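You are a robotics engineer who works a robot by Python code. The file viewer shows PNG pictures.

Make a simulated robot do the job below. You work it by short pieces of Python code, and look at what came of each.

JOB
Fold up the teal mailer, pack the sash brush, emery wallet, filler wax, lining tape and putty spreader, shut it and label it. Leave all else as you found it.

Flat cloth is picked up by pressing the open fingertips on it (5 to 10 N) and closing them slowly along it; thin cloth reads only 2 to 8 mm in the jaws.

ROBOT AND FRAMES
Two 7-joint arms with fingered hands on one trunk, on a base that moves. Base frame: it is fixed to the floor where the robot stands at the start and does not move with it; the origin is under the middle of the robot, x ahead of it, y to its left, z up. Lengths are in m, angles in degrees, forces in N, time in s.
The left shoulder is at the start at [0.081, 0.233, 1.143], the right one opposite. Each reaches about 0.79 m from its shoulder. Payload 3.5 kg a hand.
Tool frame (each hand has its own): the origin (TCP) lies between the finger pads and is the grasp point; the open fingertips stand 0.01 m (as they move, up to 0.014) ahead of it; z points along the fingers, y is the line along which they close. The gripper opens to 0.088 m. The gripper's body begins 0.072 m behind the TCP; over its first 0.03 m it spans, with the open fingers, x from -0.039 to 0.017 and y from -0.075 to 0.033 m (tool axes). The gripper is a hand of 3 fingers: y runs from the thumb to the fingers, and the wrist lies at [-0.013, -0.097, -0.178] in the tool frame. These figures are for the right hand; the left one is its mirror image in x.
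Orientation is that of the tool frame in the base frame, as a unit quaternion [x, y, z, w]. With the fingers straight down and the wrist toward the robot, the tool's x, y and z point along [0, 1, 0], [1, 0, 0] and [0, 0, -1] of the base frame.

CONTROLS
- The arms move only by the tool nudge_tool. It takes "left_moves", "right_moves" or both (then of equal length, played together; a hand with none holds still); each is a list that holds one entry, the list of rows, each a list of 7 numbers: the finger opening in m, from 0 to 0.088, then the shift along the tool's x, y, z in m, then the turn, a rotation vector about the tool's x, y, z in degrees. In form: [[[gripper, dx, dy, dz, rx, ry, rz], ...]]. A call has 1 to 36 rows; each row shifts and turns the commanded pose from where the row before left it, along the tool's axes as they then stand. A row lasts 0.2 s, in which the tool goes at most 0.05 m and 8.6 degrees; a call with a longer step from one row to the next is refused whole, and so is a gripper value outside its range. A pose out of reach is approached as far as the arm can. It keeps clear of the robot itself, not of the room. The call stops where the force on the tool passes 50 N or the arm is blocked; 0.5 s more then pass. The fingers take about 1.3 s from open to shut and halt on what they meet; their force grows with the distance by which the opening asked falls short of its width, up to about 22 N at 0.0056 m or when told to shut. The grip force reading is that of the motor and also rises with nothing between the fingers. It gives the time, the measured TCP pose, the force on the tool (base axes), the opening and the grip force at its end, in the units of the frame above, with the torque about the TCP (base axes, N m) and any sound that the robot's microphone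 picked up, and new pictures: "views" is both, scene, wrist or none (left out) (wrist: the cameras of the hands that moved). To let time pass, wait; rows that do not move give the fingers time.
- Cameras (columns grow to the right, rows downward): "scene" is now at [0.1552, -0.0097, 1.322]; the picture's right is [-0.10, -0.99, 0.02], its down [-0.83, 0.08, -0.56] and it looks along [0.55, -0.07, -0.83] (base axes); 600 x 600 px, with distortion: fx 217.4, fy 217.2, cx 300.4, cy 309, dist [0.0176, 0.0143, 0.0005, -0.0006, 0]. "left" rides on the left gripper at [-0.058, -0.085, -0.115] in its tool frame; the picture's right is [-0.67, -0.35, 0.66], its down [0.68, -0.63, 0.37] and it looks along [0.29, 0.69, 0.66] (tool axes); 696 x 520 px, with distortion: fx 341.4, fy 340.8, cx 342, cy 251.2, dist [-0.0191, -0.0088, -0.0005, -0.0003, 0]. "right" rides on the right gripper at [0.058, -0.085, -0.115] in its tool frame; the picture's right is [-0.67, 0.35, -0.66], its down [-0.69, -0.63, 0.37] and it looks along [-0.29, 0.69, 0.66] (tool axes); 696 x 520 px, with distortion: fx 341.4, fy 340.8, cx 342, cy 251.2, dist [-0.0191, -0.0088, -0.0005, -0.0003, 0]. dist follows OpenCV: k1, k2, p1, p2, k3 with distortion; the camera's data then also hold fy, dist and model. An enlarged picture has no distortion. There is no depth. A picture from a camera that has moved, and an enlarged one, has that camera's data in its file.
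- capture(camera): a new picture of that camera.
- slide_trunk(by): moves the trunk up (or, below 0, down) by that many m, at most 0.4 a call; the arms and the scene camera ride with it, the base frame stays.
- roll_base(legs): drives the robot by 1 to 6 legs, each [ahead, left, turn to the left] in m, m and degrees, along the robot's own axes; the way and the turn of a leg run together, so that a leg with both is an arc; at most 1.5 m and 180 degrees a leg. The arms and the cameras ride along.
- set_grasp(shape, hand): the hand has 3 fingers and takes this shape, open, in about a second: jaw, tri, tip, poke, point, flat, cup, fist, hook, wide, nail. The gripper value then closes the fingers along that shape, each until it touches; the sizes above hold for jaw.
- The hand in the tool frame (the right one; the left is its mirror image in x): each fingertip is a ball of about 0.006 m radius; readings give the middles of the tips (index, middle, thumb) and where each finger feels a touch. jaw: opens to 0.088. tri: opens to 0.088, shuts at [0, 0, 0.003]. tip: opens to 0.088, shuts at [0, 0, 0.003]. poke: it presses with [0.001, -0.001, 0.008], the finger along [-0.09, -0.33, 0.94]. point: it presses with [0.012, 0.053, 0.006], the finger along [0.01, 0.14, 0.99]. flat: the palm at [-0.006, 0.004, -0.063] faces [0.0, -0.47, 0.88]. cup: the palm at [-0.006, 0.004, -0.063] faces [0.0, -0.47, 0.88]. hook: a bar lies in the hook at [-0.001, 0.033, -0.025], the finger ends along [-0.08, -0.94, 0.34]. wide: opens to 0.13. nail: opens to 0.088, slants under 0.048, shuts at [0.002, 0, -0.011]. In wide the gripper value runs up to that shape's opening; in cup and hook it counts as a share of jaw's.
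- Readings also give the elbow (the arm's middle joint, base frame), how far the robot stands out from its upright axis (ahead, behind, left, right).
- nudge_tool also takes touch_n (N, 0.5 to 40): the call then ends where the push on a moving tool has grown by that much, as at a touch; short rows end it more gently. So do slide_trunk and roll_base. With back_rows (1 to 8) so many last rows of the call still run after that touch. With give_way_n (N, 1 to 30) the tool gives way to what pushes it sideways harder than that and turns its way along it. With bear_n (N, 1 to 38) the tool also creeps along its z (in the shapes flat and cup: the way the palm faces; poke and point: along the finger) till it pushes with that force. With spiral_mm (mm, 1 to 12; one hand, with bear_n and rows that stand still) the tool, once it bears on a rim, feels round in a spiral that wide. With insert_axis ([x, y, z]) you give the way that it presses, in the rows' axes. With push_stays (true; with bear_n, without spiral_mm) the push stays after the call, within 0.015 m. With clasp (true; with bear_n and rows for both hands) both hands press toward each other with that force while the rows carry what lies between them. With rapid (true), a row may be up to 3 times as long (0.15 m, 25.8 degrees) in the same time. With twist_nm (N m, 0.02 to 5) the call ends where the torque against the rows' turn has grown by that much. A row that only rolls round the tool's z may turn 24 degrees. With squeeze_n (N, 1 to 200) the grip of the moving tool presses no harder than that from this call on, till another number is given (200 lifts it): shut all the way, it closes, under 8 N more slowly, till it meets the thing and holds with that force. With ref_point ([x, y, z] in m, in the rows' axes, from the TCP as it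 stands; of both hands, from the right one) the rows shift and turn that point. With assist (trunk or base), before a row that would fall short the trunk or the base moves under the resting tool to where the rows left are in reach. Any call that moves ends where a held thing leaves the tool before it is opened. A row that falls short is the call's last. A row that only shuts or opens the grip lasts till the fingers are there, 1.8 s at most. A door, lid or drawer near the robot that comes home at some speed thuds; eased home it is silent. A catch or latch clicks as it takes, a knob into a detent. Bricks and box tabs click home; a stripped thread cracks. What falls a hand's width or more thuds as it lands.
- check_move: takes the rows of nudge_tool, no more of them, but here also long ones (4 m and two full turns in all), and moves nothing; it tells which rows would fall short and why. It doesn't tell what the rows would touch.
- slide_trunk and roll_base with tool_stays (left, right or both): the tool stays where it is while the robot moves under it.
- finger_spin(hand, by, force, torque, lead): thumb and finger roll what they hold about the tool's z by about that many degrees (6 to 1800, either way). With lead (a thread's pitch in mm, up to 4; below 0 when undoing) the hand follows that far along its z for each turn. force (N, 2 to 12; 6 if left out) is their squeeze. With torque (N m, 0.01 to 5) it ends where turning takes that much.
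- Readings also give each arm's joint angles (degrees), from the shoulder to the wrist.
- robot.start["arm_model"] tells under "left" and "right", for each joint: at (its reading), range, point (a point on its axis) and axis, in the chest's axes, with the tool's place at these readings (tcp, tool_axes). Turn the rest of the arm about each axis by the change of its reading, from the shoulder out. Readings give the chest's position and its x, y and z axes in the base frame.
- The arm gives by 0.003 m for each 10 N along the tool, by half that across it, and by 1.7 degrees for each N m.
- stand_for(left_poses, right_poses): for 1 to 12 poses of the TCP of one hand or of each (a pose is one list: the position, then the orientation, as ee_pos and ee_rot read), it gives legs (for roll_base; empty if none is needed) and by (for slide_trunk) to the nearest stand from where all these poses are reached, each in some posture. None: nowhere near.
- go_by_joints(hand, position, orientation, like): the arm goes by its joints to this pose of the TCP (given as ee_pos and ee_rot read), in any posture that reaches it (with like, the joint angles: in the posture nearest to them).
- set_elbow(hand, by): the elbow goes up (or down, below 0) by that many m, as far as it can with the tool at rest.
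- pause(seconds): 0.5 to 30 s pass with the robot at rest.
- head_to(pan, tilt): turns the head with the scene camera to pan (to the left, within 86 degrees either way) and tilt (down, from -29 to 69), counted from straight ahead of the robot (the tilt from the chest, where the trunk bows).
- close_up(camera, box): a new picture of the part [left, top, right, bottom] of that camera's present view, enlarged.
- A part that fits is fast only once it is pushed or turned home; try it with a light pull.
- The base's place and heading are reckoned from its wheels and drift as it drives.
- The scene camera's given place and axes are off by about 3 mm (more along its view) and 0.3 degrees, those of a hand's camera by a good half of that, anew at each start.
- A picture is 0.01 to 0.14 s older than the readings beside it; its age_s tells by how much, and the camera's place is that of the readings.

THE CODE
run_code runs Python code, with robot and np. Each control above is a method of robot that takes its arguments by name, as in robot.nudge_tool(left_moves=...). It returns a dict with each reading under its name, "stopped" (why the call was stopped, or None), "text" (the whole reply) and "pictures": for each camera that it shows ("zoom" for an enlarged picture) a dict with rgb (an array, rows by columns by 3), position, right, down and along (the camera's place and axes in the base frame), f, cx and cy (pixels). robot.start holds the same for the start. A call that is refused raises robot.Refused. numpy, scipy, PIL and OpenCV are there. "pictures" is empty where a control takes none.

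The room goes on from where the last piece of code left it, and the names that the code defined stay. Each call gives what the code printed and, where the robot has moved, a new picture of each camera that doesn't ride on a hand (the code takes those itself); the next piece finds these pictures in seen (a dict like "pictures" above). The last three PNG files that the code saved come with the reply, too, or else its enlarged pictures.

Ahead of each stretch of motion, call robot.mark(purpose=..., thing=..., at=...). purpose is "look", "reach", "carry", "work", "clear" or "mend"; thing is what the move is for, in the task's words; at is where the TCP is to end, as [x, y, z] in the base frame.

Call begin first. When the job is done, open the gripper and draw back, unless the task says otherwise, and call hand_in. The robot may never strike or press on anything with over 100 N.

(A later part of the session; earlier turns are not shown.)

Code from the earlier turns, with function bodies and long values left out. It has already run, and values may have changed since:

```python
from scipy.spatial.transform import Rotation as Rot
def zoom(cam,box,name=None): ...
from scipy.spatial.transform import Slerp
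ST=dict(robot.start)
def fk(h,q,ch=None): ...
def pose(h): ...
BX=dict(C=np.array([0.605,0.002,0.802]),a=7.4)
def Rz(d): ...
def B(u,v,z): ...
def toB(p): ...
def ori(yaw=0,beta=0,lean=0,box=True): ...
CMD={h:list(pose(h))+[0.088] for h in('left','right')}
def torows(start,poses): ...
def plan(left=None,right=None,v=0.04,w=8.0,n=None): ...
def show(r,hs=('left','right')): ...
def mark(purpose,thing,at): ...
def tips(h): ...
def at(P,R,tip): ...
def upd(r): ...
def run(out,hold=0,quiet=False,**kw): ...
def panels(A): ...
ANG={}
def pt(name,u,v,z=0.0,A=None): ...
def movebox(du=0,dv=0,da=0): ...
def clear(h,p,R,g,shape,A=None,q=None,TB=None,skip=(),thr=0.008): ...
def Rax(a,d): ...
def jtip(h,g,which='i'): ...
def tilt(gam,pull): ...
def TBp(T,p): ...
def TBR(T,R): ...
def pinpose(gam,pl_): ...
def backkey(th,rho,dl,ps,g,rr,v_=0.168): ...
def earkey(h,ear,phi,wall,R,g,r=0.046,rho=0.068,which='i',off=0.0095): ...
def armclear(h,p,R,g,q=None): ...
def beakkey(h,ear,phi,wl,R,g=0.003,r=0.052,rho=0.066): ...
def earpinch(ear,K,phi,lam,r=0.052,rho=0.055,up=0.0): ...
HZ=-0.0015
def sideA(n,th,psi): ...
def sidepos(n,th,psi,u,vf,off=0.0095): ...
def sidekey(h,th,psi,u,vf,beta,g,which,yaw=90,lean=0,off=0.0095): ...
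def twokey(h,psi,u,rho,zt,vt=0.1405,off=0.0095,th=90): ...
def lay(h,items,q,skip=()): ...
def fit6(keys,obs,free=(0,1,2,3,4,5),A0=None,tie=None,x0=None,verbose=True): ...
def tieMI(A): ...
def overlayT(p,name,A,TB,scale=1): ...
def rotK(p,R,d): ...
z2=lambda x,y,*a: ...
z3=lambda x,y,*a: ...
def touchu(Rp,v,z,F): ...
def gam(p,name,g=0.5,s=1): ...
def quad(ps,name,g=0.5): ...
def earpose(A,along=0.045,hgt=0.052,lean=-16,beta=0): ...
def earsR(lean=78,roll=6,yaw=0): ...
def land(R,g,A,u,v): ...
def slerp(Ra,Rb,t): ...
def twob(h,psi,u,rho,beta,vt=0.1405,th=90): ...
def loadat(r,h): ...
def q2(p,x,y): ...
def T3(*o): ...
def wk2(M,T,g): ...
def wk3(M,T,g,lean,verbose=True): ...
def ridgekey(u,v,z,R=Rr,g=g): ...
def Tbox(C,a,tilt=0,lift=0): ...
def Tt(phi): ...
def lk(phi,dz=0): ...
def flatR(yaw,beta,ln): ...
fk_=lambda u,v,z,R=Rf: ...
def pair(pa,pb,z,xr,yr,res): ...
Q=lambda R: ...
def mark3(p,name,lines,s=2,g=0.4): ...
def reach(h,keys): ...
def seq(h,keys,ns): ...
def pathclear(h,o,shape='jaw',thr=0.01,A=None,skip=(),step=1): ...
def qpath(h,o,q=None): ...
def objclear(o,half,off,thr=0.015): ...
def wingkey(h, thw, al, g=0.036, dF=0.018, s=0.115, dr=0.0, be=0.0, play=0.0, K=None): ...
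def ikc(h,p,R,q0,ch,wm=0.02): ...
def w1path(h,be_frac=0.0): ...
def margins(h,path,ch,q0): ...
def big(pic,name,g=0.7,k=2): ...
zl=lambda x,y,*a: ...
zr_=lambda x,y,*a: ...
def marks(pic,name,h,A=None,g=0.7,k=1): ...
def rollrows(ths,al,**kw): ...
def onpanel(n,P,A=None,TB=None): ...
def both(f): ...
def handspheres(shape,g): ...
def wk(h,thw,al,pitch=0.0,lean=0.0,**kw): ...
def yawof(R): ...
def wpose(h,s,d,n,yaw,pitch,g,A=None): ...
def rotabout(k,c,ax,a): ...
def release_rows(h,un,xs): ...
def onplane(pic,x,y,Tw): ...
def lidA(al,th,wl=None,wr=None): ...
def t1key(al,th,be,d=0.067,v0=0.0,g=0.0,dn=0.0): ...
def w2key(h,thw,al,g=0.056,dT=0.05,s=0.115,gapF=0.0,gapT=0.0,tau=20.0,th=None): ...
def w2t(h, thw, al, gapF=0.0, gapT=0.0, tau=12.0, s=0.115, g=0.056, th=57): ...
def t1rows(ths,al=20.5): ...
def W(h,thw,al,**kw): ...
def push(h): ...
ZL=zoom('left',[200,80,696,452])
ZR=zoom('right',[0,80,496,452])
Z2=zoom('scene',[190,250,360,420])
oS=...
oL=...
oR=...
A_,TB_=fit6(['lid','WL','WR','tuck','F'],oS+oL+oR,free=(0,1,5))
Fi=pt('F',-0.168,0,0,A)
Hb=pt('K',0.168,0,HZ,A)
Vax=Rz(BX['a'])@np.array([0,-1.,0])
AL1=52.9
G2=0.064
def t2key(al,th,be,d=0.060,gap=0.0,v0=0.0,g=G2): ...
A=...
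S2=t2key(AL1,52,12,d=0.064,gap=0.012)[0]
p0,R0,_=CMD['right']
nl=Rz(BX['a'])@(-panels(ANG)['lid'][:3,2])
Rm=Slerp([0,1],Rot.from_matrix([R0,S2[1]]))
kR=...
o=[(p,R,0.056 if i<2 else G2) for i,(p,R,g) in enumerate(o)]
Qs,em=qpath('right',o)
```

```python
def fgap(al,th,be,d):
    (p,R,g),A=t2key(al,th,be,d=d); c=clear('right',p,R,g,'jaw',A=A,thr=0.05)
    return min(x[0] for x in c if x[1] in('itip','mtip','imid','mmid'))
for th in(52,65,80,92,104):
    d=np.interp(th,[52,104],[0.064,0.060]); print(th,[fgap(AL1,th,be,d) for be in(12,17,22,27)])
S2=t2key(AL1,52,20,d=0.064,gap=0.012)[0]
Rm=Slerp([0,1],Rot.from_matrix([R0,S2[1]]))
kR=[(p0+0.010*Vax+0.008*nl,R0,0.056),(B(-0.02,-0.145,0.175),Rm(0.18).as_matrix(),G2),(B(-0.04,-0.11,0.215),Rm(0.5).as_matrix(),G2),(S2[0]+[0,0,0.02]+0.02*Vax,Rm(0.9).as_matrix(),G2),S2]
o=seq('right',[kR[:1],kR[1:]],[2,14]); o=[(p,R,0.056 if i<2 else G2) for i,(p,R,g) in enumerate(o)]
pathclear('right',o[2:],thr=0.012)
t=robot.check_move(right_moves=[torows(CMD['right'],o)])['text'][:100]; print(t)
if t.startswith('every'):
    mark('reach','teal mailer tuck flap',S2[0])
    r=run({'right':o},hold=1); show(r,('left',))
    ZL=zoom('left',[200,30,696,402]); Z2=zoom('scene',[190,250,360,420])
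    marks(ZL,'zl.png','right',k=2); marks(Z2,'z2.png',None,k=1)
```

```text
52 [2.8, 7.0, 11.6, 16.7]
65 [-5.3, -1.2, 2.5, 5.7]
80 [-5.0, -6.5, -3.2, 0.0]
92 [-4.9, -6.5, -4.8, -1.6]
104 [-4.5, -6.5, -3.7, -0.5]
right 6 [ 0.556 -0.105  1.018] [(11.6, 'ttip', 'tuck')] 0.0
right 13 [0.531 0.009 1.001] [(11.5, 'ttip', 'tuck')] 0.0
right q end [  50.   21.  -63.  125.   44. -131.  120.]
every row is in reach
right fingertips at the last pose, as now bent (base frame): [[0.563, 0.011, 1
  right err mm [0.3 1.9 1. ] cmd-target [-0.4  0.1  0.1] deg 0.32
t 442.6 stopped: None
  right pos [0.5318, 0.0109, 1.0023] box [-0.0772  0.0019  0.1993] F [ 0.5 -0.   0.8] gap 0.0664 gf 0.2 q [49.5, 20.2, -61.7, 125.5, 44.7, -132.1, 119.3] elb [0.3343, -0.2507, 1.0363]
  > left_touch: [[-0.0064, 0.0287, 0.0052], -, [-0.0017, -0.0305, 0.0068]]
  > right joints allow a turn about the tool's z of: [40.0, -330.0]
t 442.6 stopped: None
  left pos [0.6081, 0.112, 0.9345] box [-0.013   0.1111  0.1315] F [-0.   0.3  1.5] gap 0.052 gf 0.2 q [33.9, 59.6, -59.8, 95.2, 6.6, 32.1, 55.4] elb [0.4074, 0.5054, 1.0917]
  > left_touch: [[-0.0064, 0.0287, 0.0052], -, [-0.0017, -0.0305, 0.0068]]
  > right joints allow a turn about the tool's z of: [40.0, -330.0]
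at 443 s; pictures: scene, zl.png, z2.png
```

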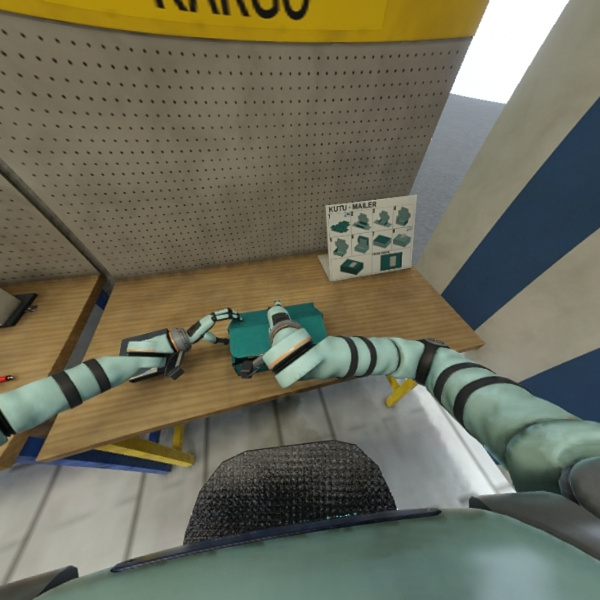

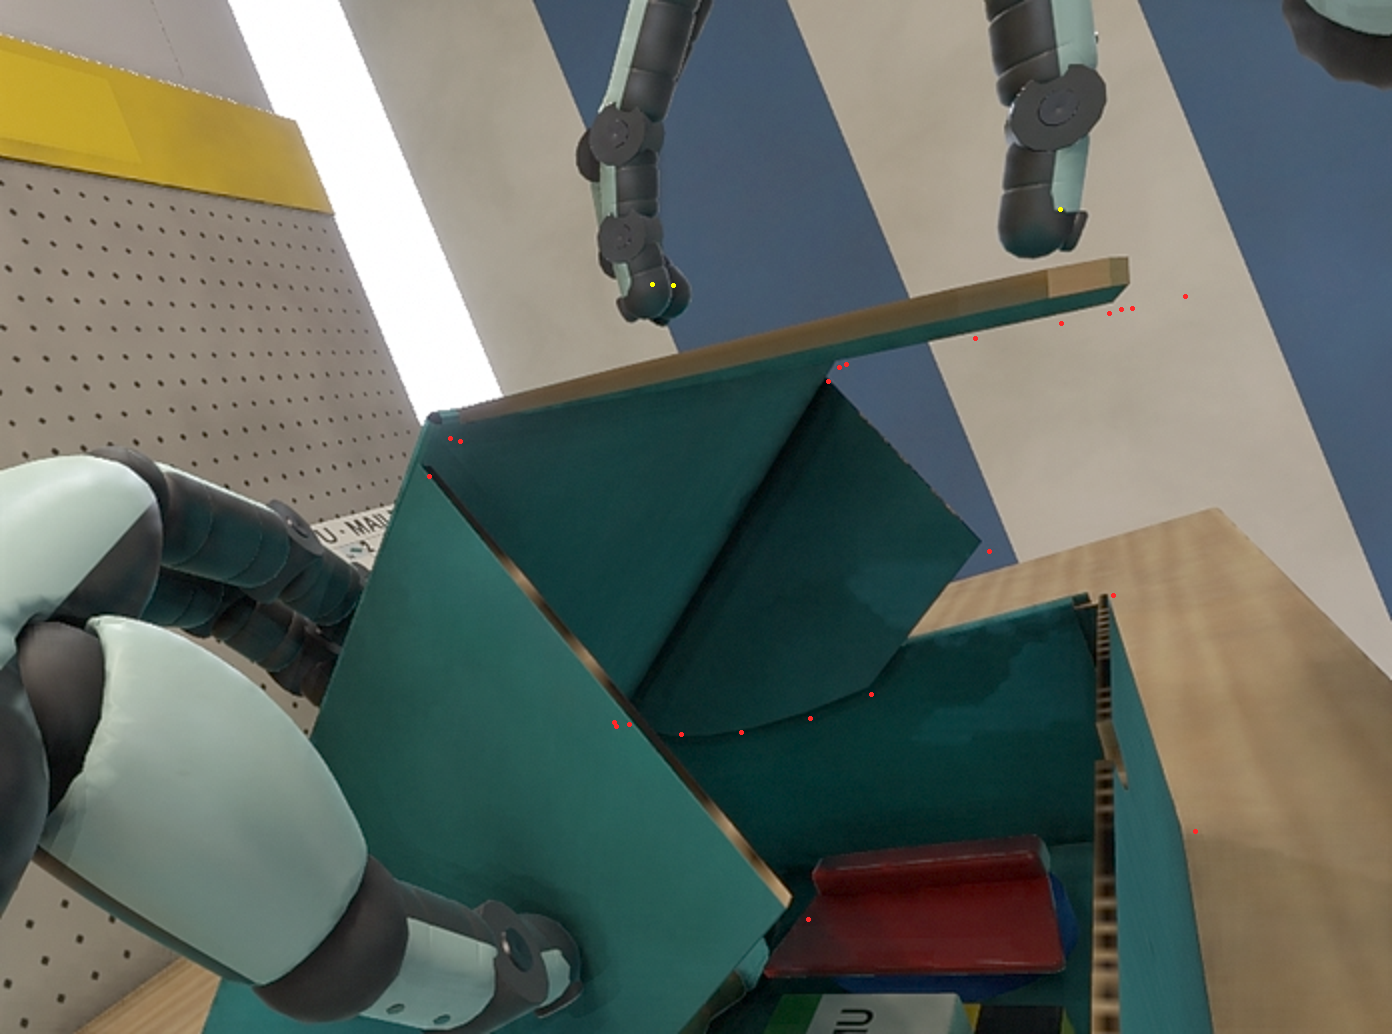

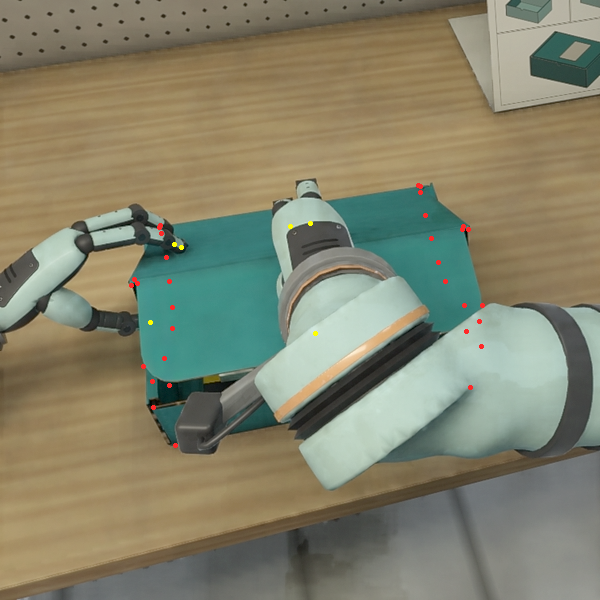

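```python
AL1=52.5
ths=(50,56,63,70,77,84,91,98,104)
o=[t2key(AL1,t,np.interp(t,[50,65,80,92,104],[23,28,32,33,30]),d=np.interp(t,[52,104],[0.063,0.059]))[0] for t in ths]
mark('work','teal mailer tuck flap',o[-1][0])
r=run({'right':o}); show(r,('left',))
ANG.update(lidA(AL1,102))
ZL=zoom('left',[200,100,696,472]); Z2=zoom('scene',[190,250,360,420])
marks(ZL,'zl.png','right',k=2); marks(Z2,'z2.png',None,k=2)
```

```text
right err mm [-0.5  0.5  1.5] cmd-target [-0.8  0.5  0.1] deg 0.43
t 444.9 stopped: None
  right pos [0.5647, 0.0057, 0.956] box [-0.0439  0.0005  0.153 ] F [-2.1 -1.5  1.3] gap 0.0641 gf 0.0 q [54.5, 25.1, -76.8, 116.6, 24.8, -114.4, 125.0] elb [0.3439, -0.2737, 1.0604]
  > left_touch: [[-0.0066, 0.027, 0.006], -, [-0.0011, -0.0305, 0.0071]]
  > right_touch: [-, -, [-0.0009, -0.0373, 0.007]]
  > right joints allow a turn about the tool's z of: [60.0, -160.0]
t 444.9 stopped: None
  left pos [0.6079, 0.1119, 0.9344] box [-0.0132  0.111   0.1314] F [ 0.8  1.1 -0.2] gap 0.0516 gf 0.4 q [34.0, 59.6, -59.8, 95.2, 6.6, 32.2, 55.4] elb [0.4074, 0.5054, 1.0917]
  > left_touch: [[-0.0066, 0.027, 0.006], -, [-0.0011, -0.0305, 0.0071]]
  > right_touch: [-, -, [-0.0009, -0.0373, 0.007]]
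  > right joints allow a turn about the tool's z of: [60.0, -160.0]
at 445 s; pictures: scene, zl.png, z2.png
```

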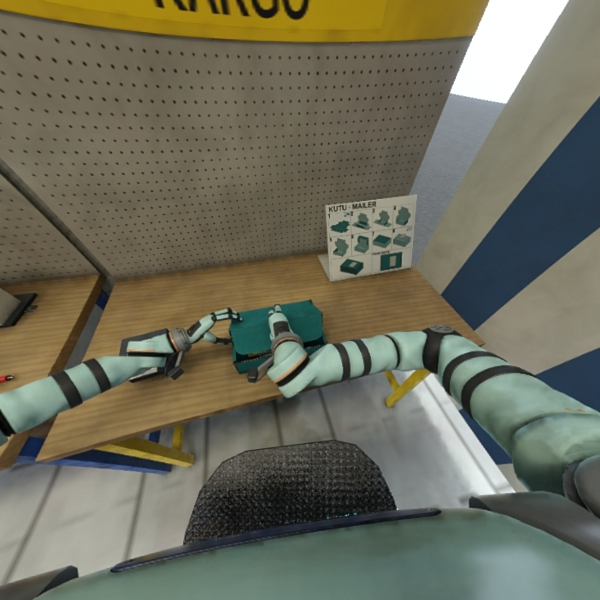

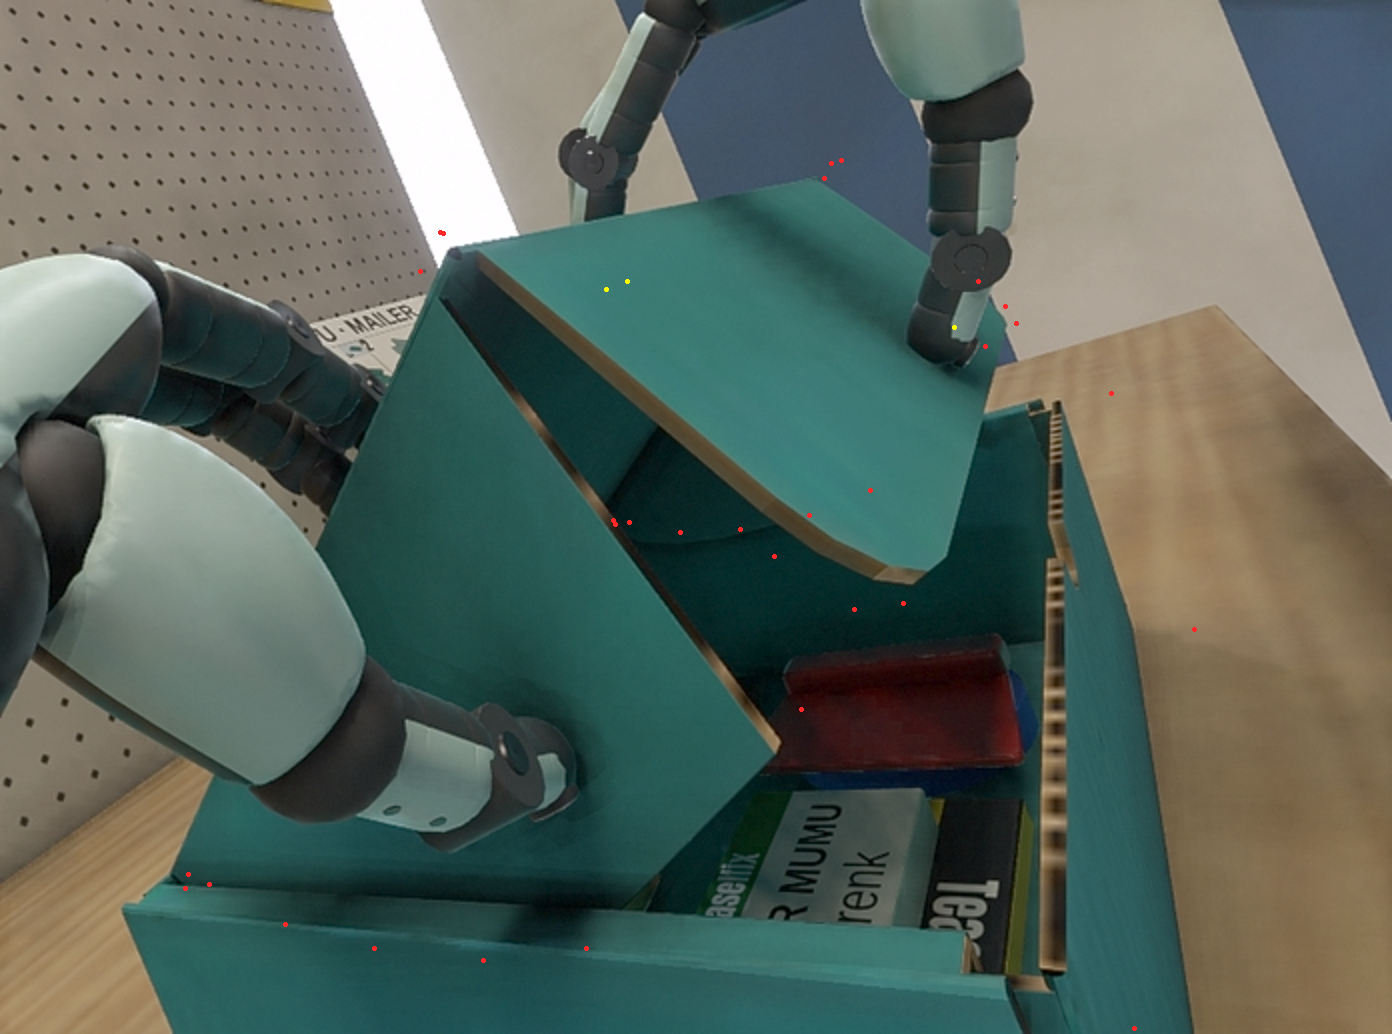

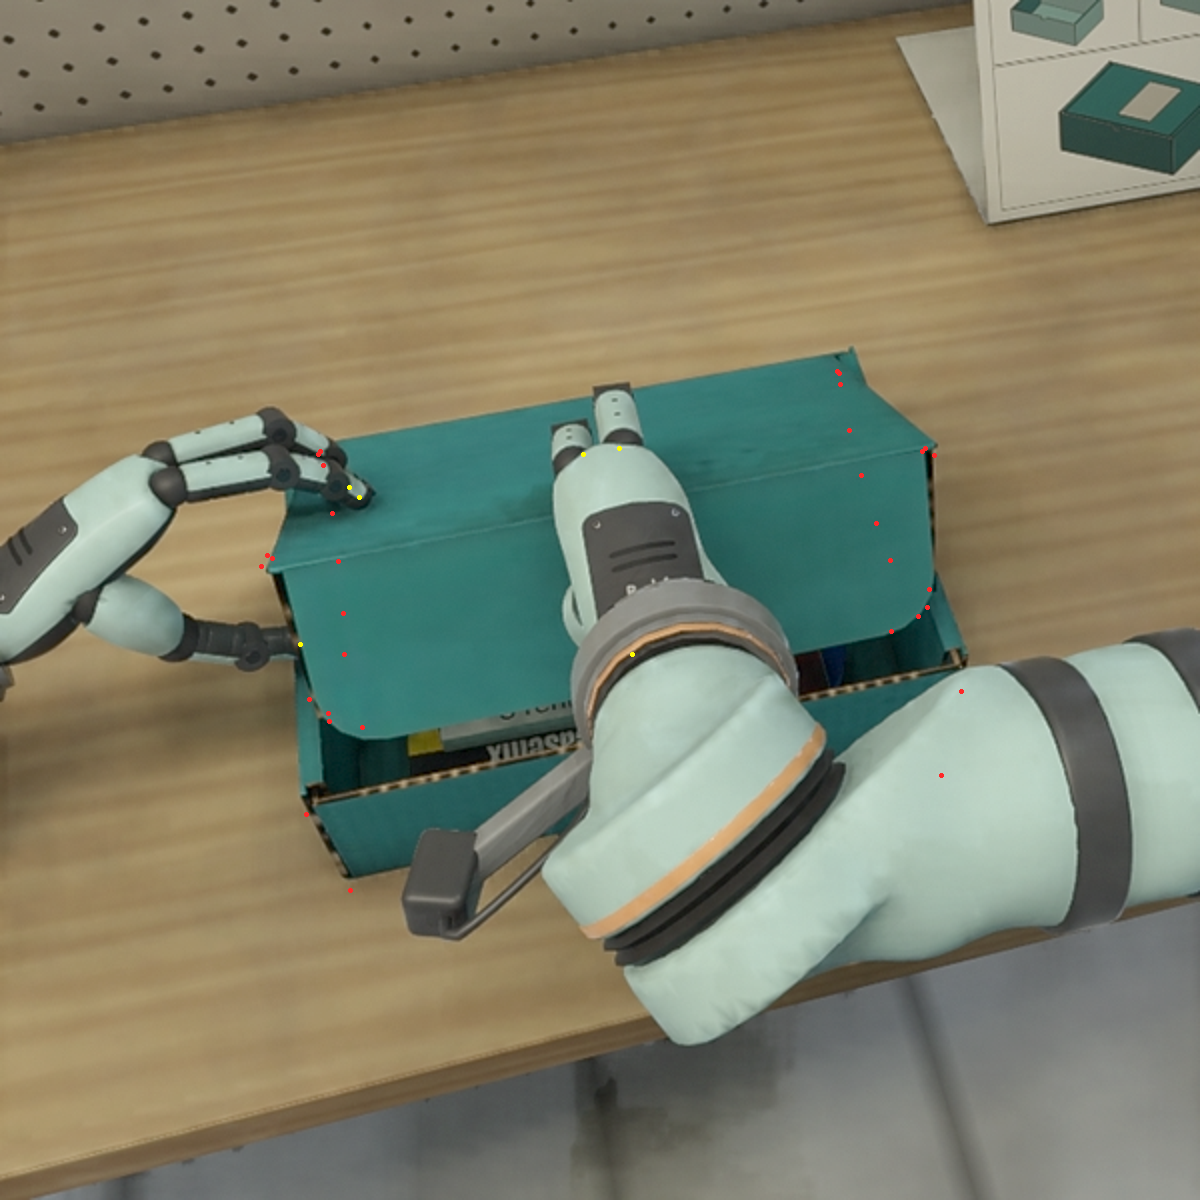

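```python
r=upd(robot.pause(seconds=0.5)); print([l for l in r['text'].split('\n') if 'mean' in l])
oS=[z2(266,570,'lid',0.338,0.122,-0.003),z2(938,444,'lid',0.338,-0.122,-0.003),z2(314,804,'F',-0.168,0.130),z2(961,663,'F',-0.168,-0.130),z2(346,877,'base',-0.089,0.132,-0.003),z2(854,347,'MR',0.0875,-0.215,-0.003)]
oL=[zl(781,743,'WL',0.307,0.194),zl(441,298,'WL',0.331,0.122,-0.003),zl(1052,403,'F',-0.168,-0.130),zl(1041,968,'F',-0.168,0.130),zl(946,556,'tuck',0.414,0.095,-0.003),zl(816,179,'lid',0.338,-0.122,-0.003),zl(124,909,'ML',0.0875,0.215,-0.003)]
A_,TB_=fit6(['lid','WL','tuck','F'],oS+oL,free=(0,1,5))
print([onpanel('tuck',t,A_,TB_).round(4) for t in tips('right')][2],[onpanel('lid',t,A_,TB_).round(4) for t in tips('right')][:2])
print([onpanel('lid',t,A_,TB_).round(4) for t in tips('left')])
print(toB(fk('left',np.array(ST['left_joint angles']))[2][1]),(Rz(BX['a']).T@pose('left')[1]).round(2))
```

```text
['left_mean force: [1.17, 1.08, 0.01]', 'right_mean force: [-2.39, -0.7, 1.51]']
{'lid': 56.1, 'WL': 92.9, 'tuck': 96.3, 'F': 89.4} pose mm/deg [ 8.2 -1.1  0.   0.   0.   1.5] 
res [[1.1, -3.3], [-2.2, -2.1], [0.2, -4.3], [-1.1, -1.7], [3.3, 4.2], [-0.6, -0.1], [1.0, 0.2], [-2.6, 1.2], [2.3, 0.1], [0.5, 3.4], [1.8, 2.8], [0.0, 0.1], [1.2, -2.1]]
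[ 0.3957  0.0032 -0.0111] [array([ 0.3078,  0.007 , -0.0128]), array([ 0.3082, -0.0069, -0.0127])]
[array([ 0.2901,  0.0931, -0.0068]), array([ 0.2768,  0.0978, -0.0077]), array([0.2844, 0.1277, 0.0496])]
[-0.4177  0.2663  0.4244] [[ 0.85  0.51  0.07]
 [ 0.36 -0.48 -0.8 ]
 [-0.38  0.71 -0.59]]
at 445 s; pictures: scene
```

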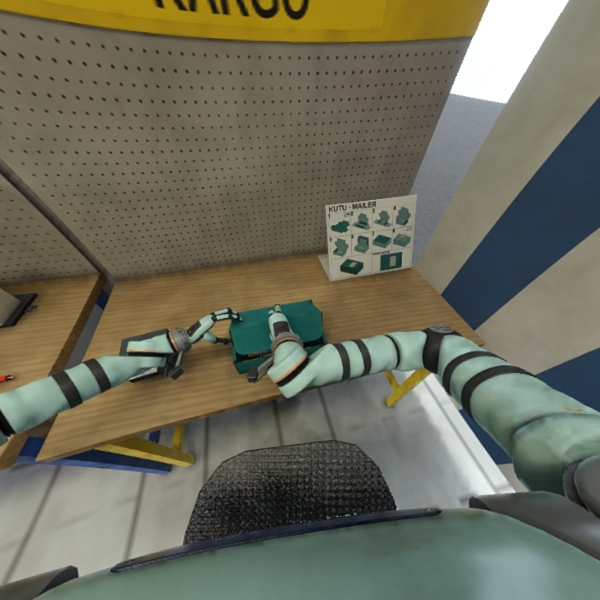

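```python
movebox(0.0082,-0.0011,1.5); ANG.update(lid=56.1,WL=92.9,tuck=95.5,F=88.5)
Hc=B(*pt('K',0.168,0,HZ)); Vax=Rz(BX['a'])@np.array([0,-1.,0])
def onv(pic,x,y,v):
    d=np.array(pic['right'])*(x-pic['cx'])/pic['f']+np.array(pic['down'])*(y-pic['cy'])/pic['f']+np.array(pic['along'])
    o_=toB(np.array(pic['position'])); d=d@Rz(BX['a']); return o_+d*((v-o_[1])/d[1])
print(toB(np.array(ZL['position'])))
for nm,(x,y,v) in dict(hinge=(172,877,0.125),crease=(447,250,0.122),crease_r=(816,179,-0.122),tip_l=(946,556,0.095),tip_r=(1005,330,-0.095),F_l=(1041,968,0.130),F_r=(1052,403,-0.130),notch_l=(1047,560,0.016),notch_r=(1048,521,-0.016),wall_back=(124,909,0.134),wall_front=(1005,978,0.134)).items():
    print(nm,onv(ZL,x/2,y/2,v).round(4))
ZL2=zoom('left',[440,150,640,300]); big(ZL2,'zl.png',0.6)
```

```text
box {'C': array([ 0.6163, -0.0019,  0.803 ]), 'a': np.float64(-5.085818638182064)}
[-0.1151  0.2279  0.1617]
hinge [0.0797 0.125  0.0833]
crease [-0.0494  0.122   0.1791]
crease_r [-0.0479 -0.122   0.1789]
tip_l [-0.0866  0.095   0.1146]
tip_r [-0.0845 -0.095   0.1126]
F_l [-0.0875  0.13    0.0817]
F_r [-0.0855 -0.13    0.0795]
notch_l [-0.0867  0.016   0.082 ]
notch_r [-0.0855 -0.016   0.0792]
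wall_back [0.0878 0.134  0.0816]
wall_front [-0.085   0.134   0.0835]
at 445 s; pictures: zl.png
```

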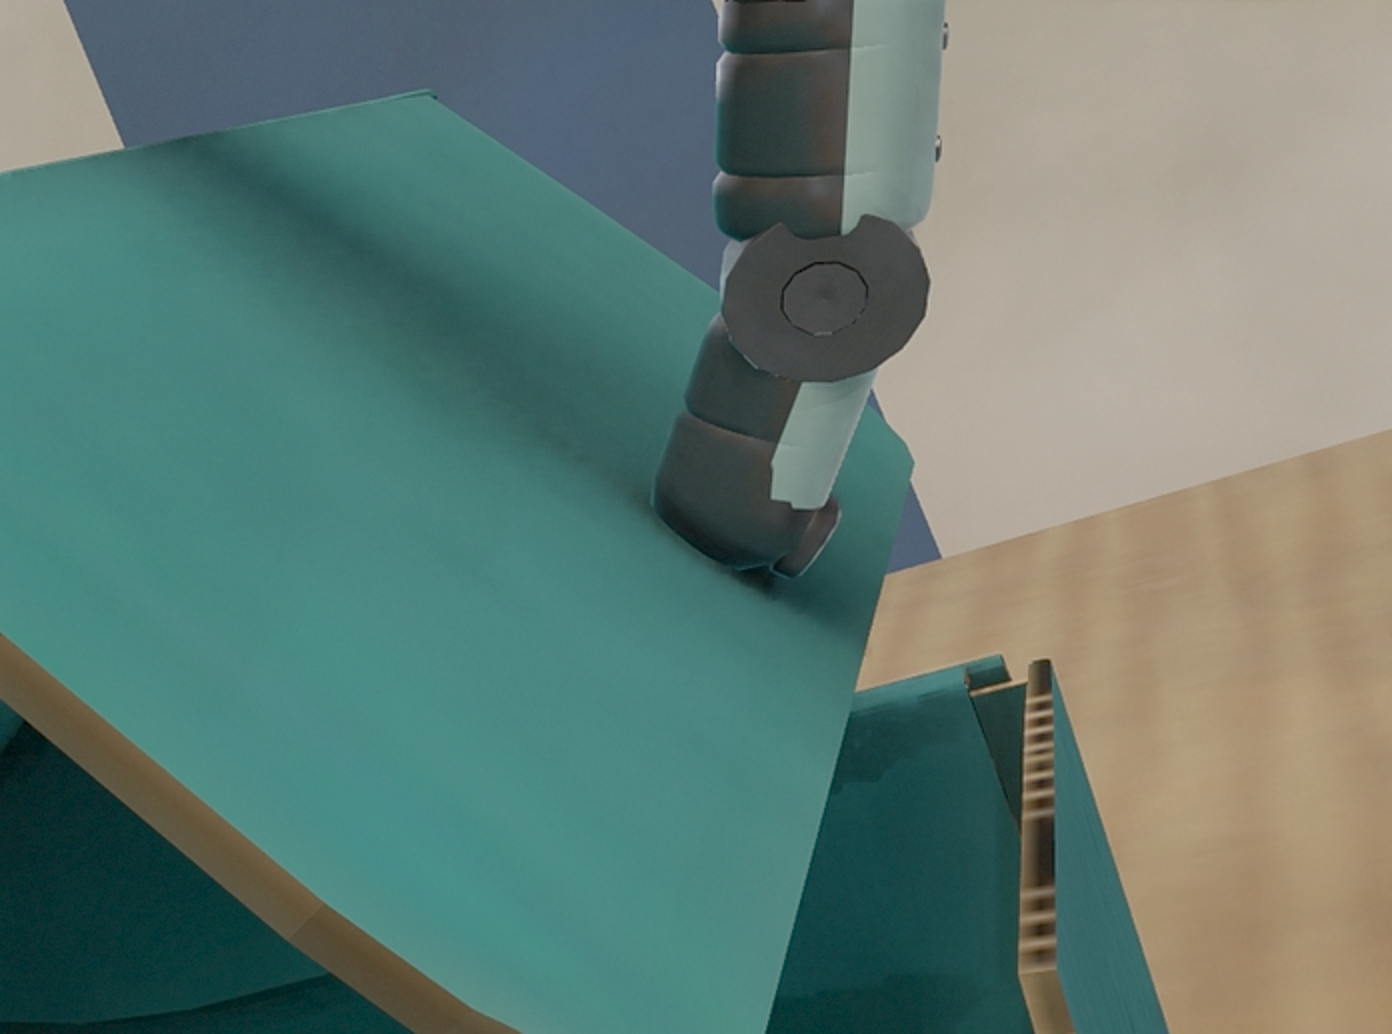

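```python
ANG.update(F=89.5,K=89.0,lid=55.7,tuck=96.0); Hc=B(*pt('K',0.168,0,HZ))
pL,RL,gL=CMD['left']; nl=Rz(BX['a'])@(-panels(ANG)['lid'][:3,2]); ThL=jtip('left',0.056,'t')
def lkey(P): return (at(P,RL,ThL),RL,0.056)
Cst=B(*pt('lid',0.168+0.022,0.04,-0.0095)); print(toB(Cst))
kL=[(pL+0.006*nl-0.009*Vax,RL,0.056),lkey(B(0.015,0.146,0.135)),lkey(B(0.066,0.11,0.128)),lkey(Cst+0.016*nl-0.012*Vax),lkey(Cst+0.008*nl)]
oL_=seq('left',[kL[:1],kL[1:]],[1,9]); pathclear('left',oL_+[lkey(Cst)],thr=0.008)
Qs,_=qpath('left',oL_); print([armclear('left',p,R,g,q) for (p,R,g),q in list(zip(oL_,Qs))[-3:]])
print(robot.check_move(left_moves=[torows(CMD['left'],oL_+[lkey(Cst)])])['text'][:100])
```

```text
[0.0756 0.04   0.0982]
left 0 [0.613 0.119 0.939] [(5.7, 'itip', 'lid')] 0.0
left 9 [0.715 0.014 0.933] [(7.8, 'ttip', 'lid'), (7.9, 'cam', 'WL')] 0.0
left 10 [0.711 0.014 0.926] [(-0.2, 'ttip', 'lid'), (5.0, 'tmid', 'lid'), (6.9, 'cam', 'WL')] 0.0
left q end [ 54.  37. -69.  59.   0.  41.  63.]
[(0.117, 'ttip', 'itip'), (0.114, 'ttip', 'itip'), (0.107, 'tmid', 'itip')]
every row is in reach
left fingertips at the last pose, as now bent (base frame): [[0.721, -0.006, 0
at 445 s; pictures: scene
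```

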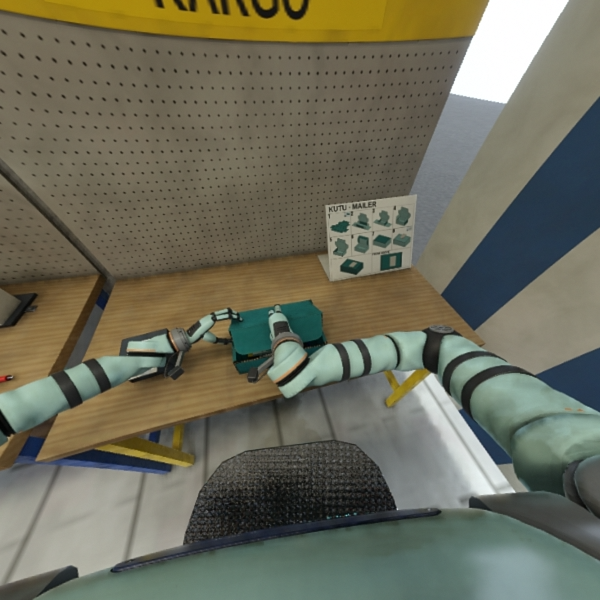

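```python
Cst=B(*pt('lid',0.168+0.022,0.053,-0.0095))
kL=[(pL+0.006*nl-0.009*Vax,RL,0.056),lkey(B(0.015,0.146,0.135)),lkey(B(0.064,0.115,0.128)),lkey(Cst+0.015*nl-0.012*Vax),lkey(Cst+0.007*nl)]
oL_=[tuple(CMD['left'])]+seq('left',[kL[:1],kL[1:]],[1,8]); oL_=[(p,R,0.056) for p,R,g in oL_]
pathclear('left',oL_[2:]+[lkey(Cst)],thr=0.012)
k0=tuple(CMD['right']); thc=k0[0]+k0[1]@jtip('right',G2,'t')
k1=rotabout(k0,thc,Vax,-6.5); print((k1[1][:,2]@Rz(BX['a'])).round(3),(k0[1][:,2]@Rz(BX['a'])).round(3))
mark('mend','teal mailer (steady it while the tuck goes in)',lkey(Cst)[0])
r=run({'left':oL_,'right':[k1]*len(oL_)})
r=run({'left':plan(left=[lkey(Cst-0.003*nl)],n=3)['left']},touch_n=3); show(r,('right',))
ZR=zoom('right',[0,60,560,480]); Z2=zoom('scene',[190,250,360,420])
marks(ZR,'zr.png','right',k=2); marks(Z2,'z2.png',None,k=2)
```

```text
left 7 [0.716 0.027 0.932] [(6.8, 'ttip', 'lid')] 0.0
left 8 [0.712 0.027 0.926] [(-0.2, 'ttip', 'lid'), (5.0, 'tmid', 'lid')] 0.0
left q end [ 53.  39. -69.  60.   0.  42.  63.]
[ 0.399 -0.013 -0.917] [ 0.5   -0.013 -0.866]
  left err mm [-105.2   86.1   12. ] cmd-target [-105.    85.8   11.8] deg 0.63
  right err mm [-0.8 -0.8  1.2] cmd-target [-0.  -0.3  0.6] deg 0.1
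t 446.6 stopped: stopped in row 4 (left hand): the held thing left the tool; the commanded pose is now the measured one
  left pos [0.6186, 0.1217, 0.9438] box [-0.0087  0.1233  0.1408] F [0.8 0.1 0.6] gap 0.0551 gf 0.1 q [35.3, 61.3, -60.1, 94.6, 6.4, 33.8, 56.7] elb [0.4094, 0.5095, 1.1026]
  right pos [0.5656, 0.0048, 0.9521] box [-0.0511  0.0021  0.1491] F [-1.6 -1.6  1.7] gap 0.0638 gf 0.1 q [54.9, 25.0, -73.3, 115.8, 32.3, -113.6, 121.5] elb [0.3447, -0.2707, 1.0602]
  > right_touch: [[0.005, 0.0339, 0.0062], [-0.0103, 0.0341, 0.0055], [0.0009, -0.0351, 0.0066]]
  > left joints allow a turn about the tool's z of: [270.0, -130.0]
  > right joints allow a turn about the tool's z of: [60.0, -150.0]
  > stopped in row 4 (left hand): the held thing left the tool; the commanded pose is now the measured one
  left err mm [-1.4  1.1  0. ] cmd-target [-0.  -0.3  0.4] deg 0.14
t 452.4 stopped: None
  left pos [0.7087, 0.0283, 0.9237] box [0.0894 0.0382 0.1207] F [-0.1  1.4 -0.2] gap 0.0551 gf 0.1 q [52.5, 39.7, -68.6, 61.9, 1.2, 41.8, 61.9] elb [0.478, 0.3931, 1.0821]
  > left_touch: [-, -, [-0.0027, -0.037, 0.0089]]
  > right_touch: [[0.0061, 0.0304, 0.0062], -, [-0.005, -0.0383, 0.0095]]
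  > left joints allow a turn about the tool's z of: [30.0, -190.0]
t 452.4 stopped: None
  right pos [0.566, 0.0044, 0.9519] box [-0.0506  0.0018  0.1489] F [ 0.8 -0.8  0.6] gap 0.0566 gf 0.4 q [54.7, 25.0, -73.3, 116.0, 32.1, -113.9, 121.7] elb [0.3464, -0.2722, 1.0639]
  > left_touch: [-, -, [-0.0027, -0.037, 0.0089]]
  > right_touch: [[0.0061, 0.0304, 0.0062], -, [-0.005, -0.0383, 0.0095]]
  > left joints allow a turn about the tool's z of: [30.0, -190.0]
at 452 s; pictures: scene, zr.png, z2.png
```

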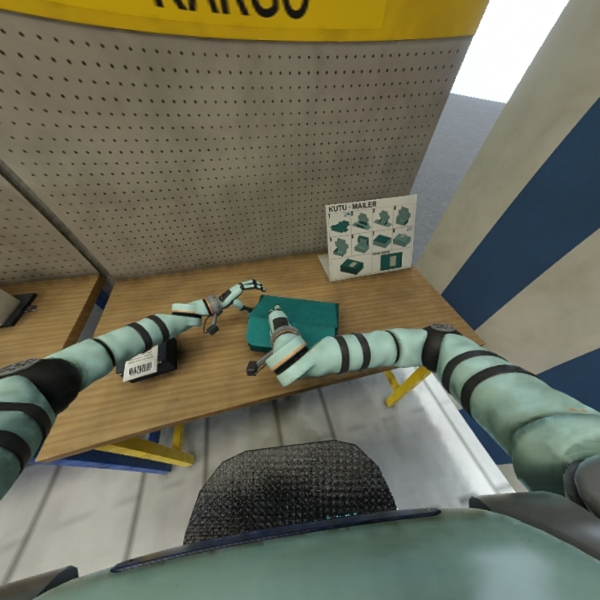

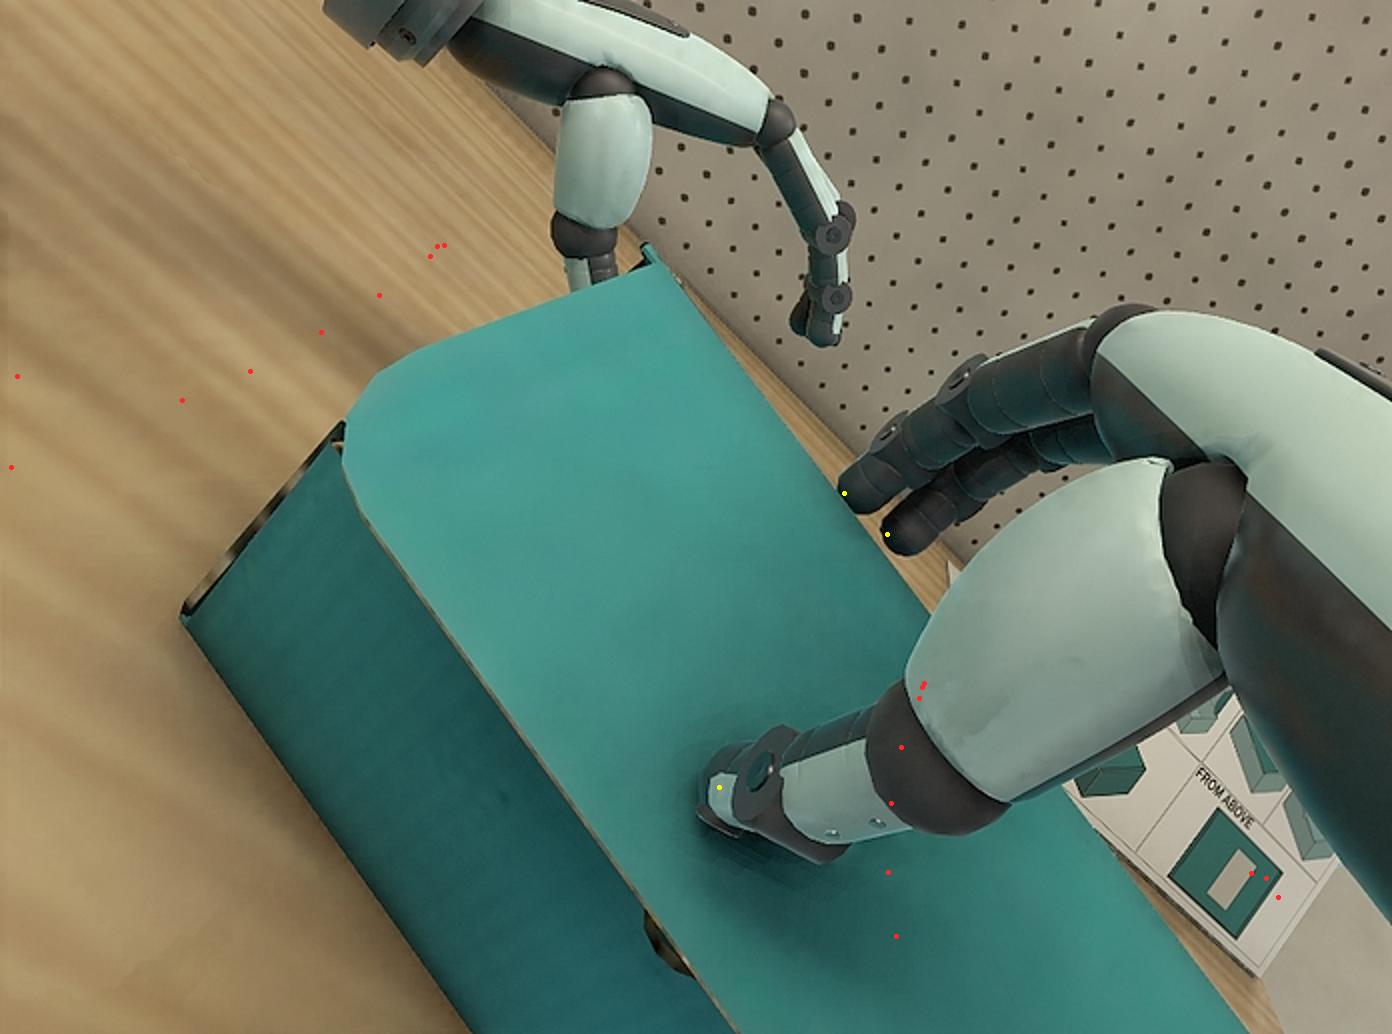

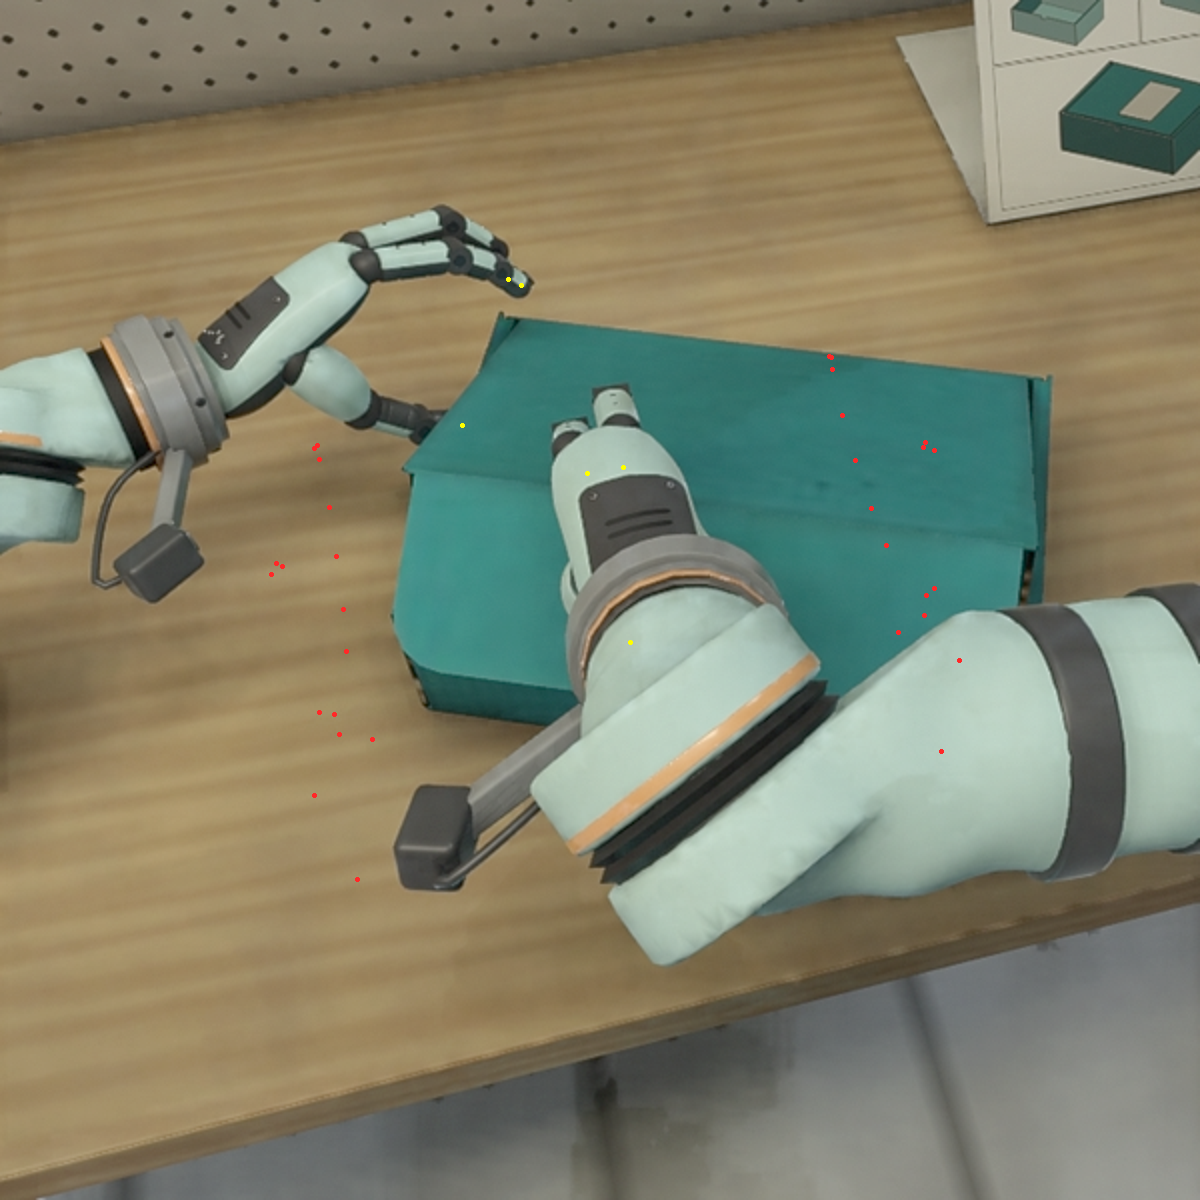

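```python
ZL=zoom('left',[100,80,696,520]); big(ZL,'zl.png',0.6); big(ZR,'zr.png',0.7); big(Z2,'z2.png')
print(ST['left_fingertips'],ST['right_fingertips'],ZL['rgb'].shape)
```

```text
[[-0.0052, 0.034, 0.0026], [0.0092, 0.033, 0.003], [0.0001, -0.0353, 0.0021]] [[0.0052, 0.0336, 0.0033], [-0.0087, 0.0336, 0.0029], [-0.0003, -0.0336, 0.0029]] (517, 696, 3)
at 452 s; pictures: zl.png, zr.png, z2.png
```

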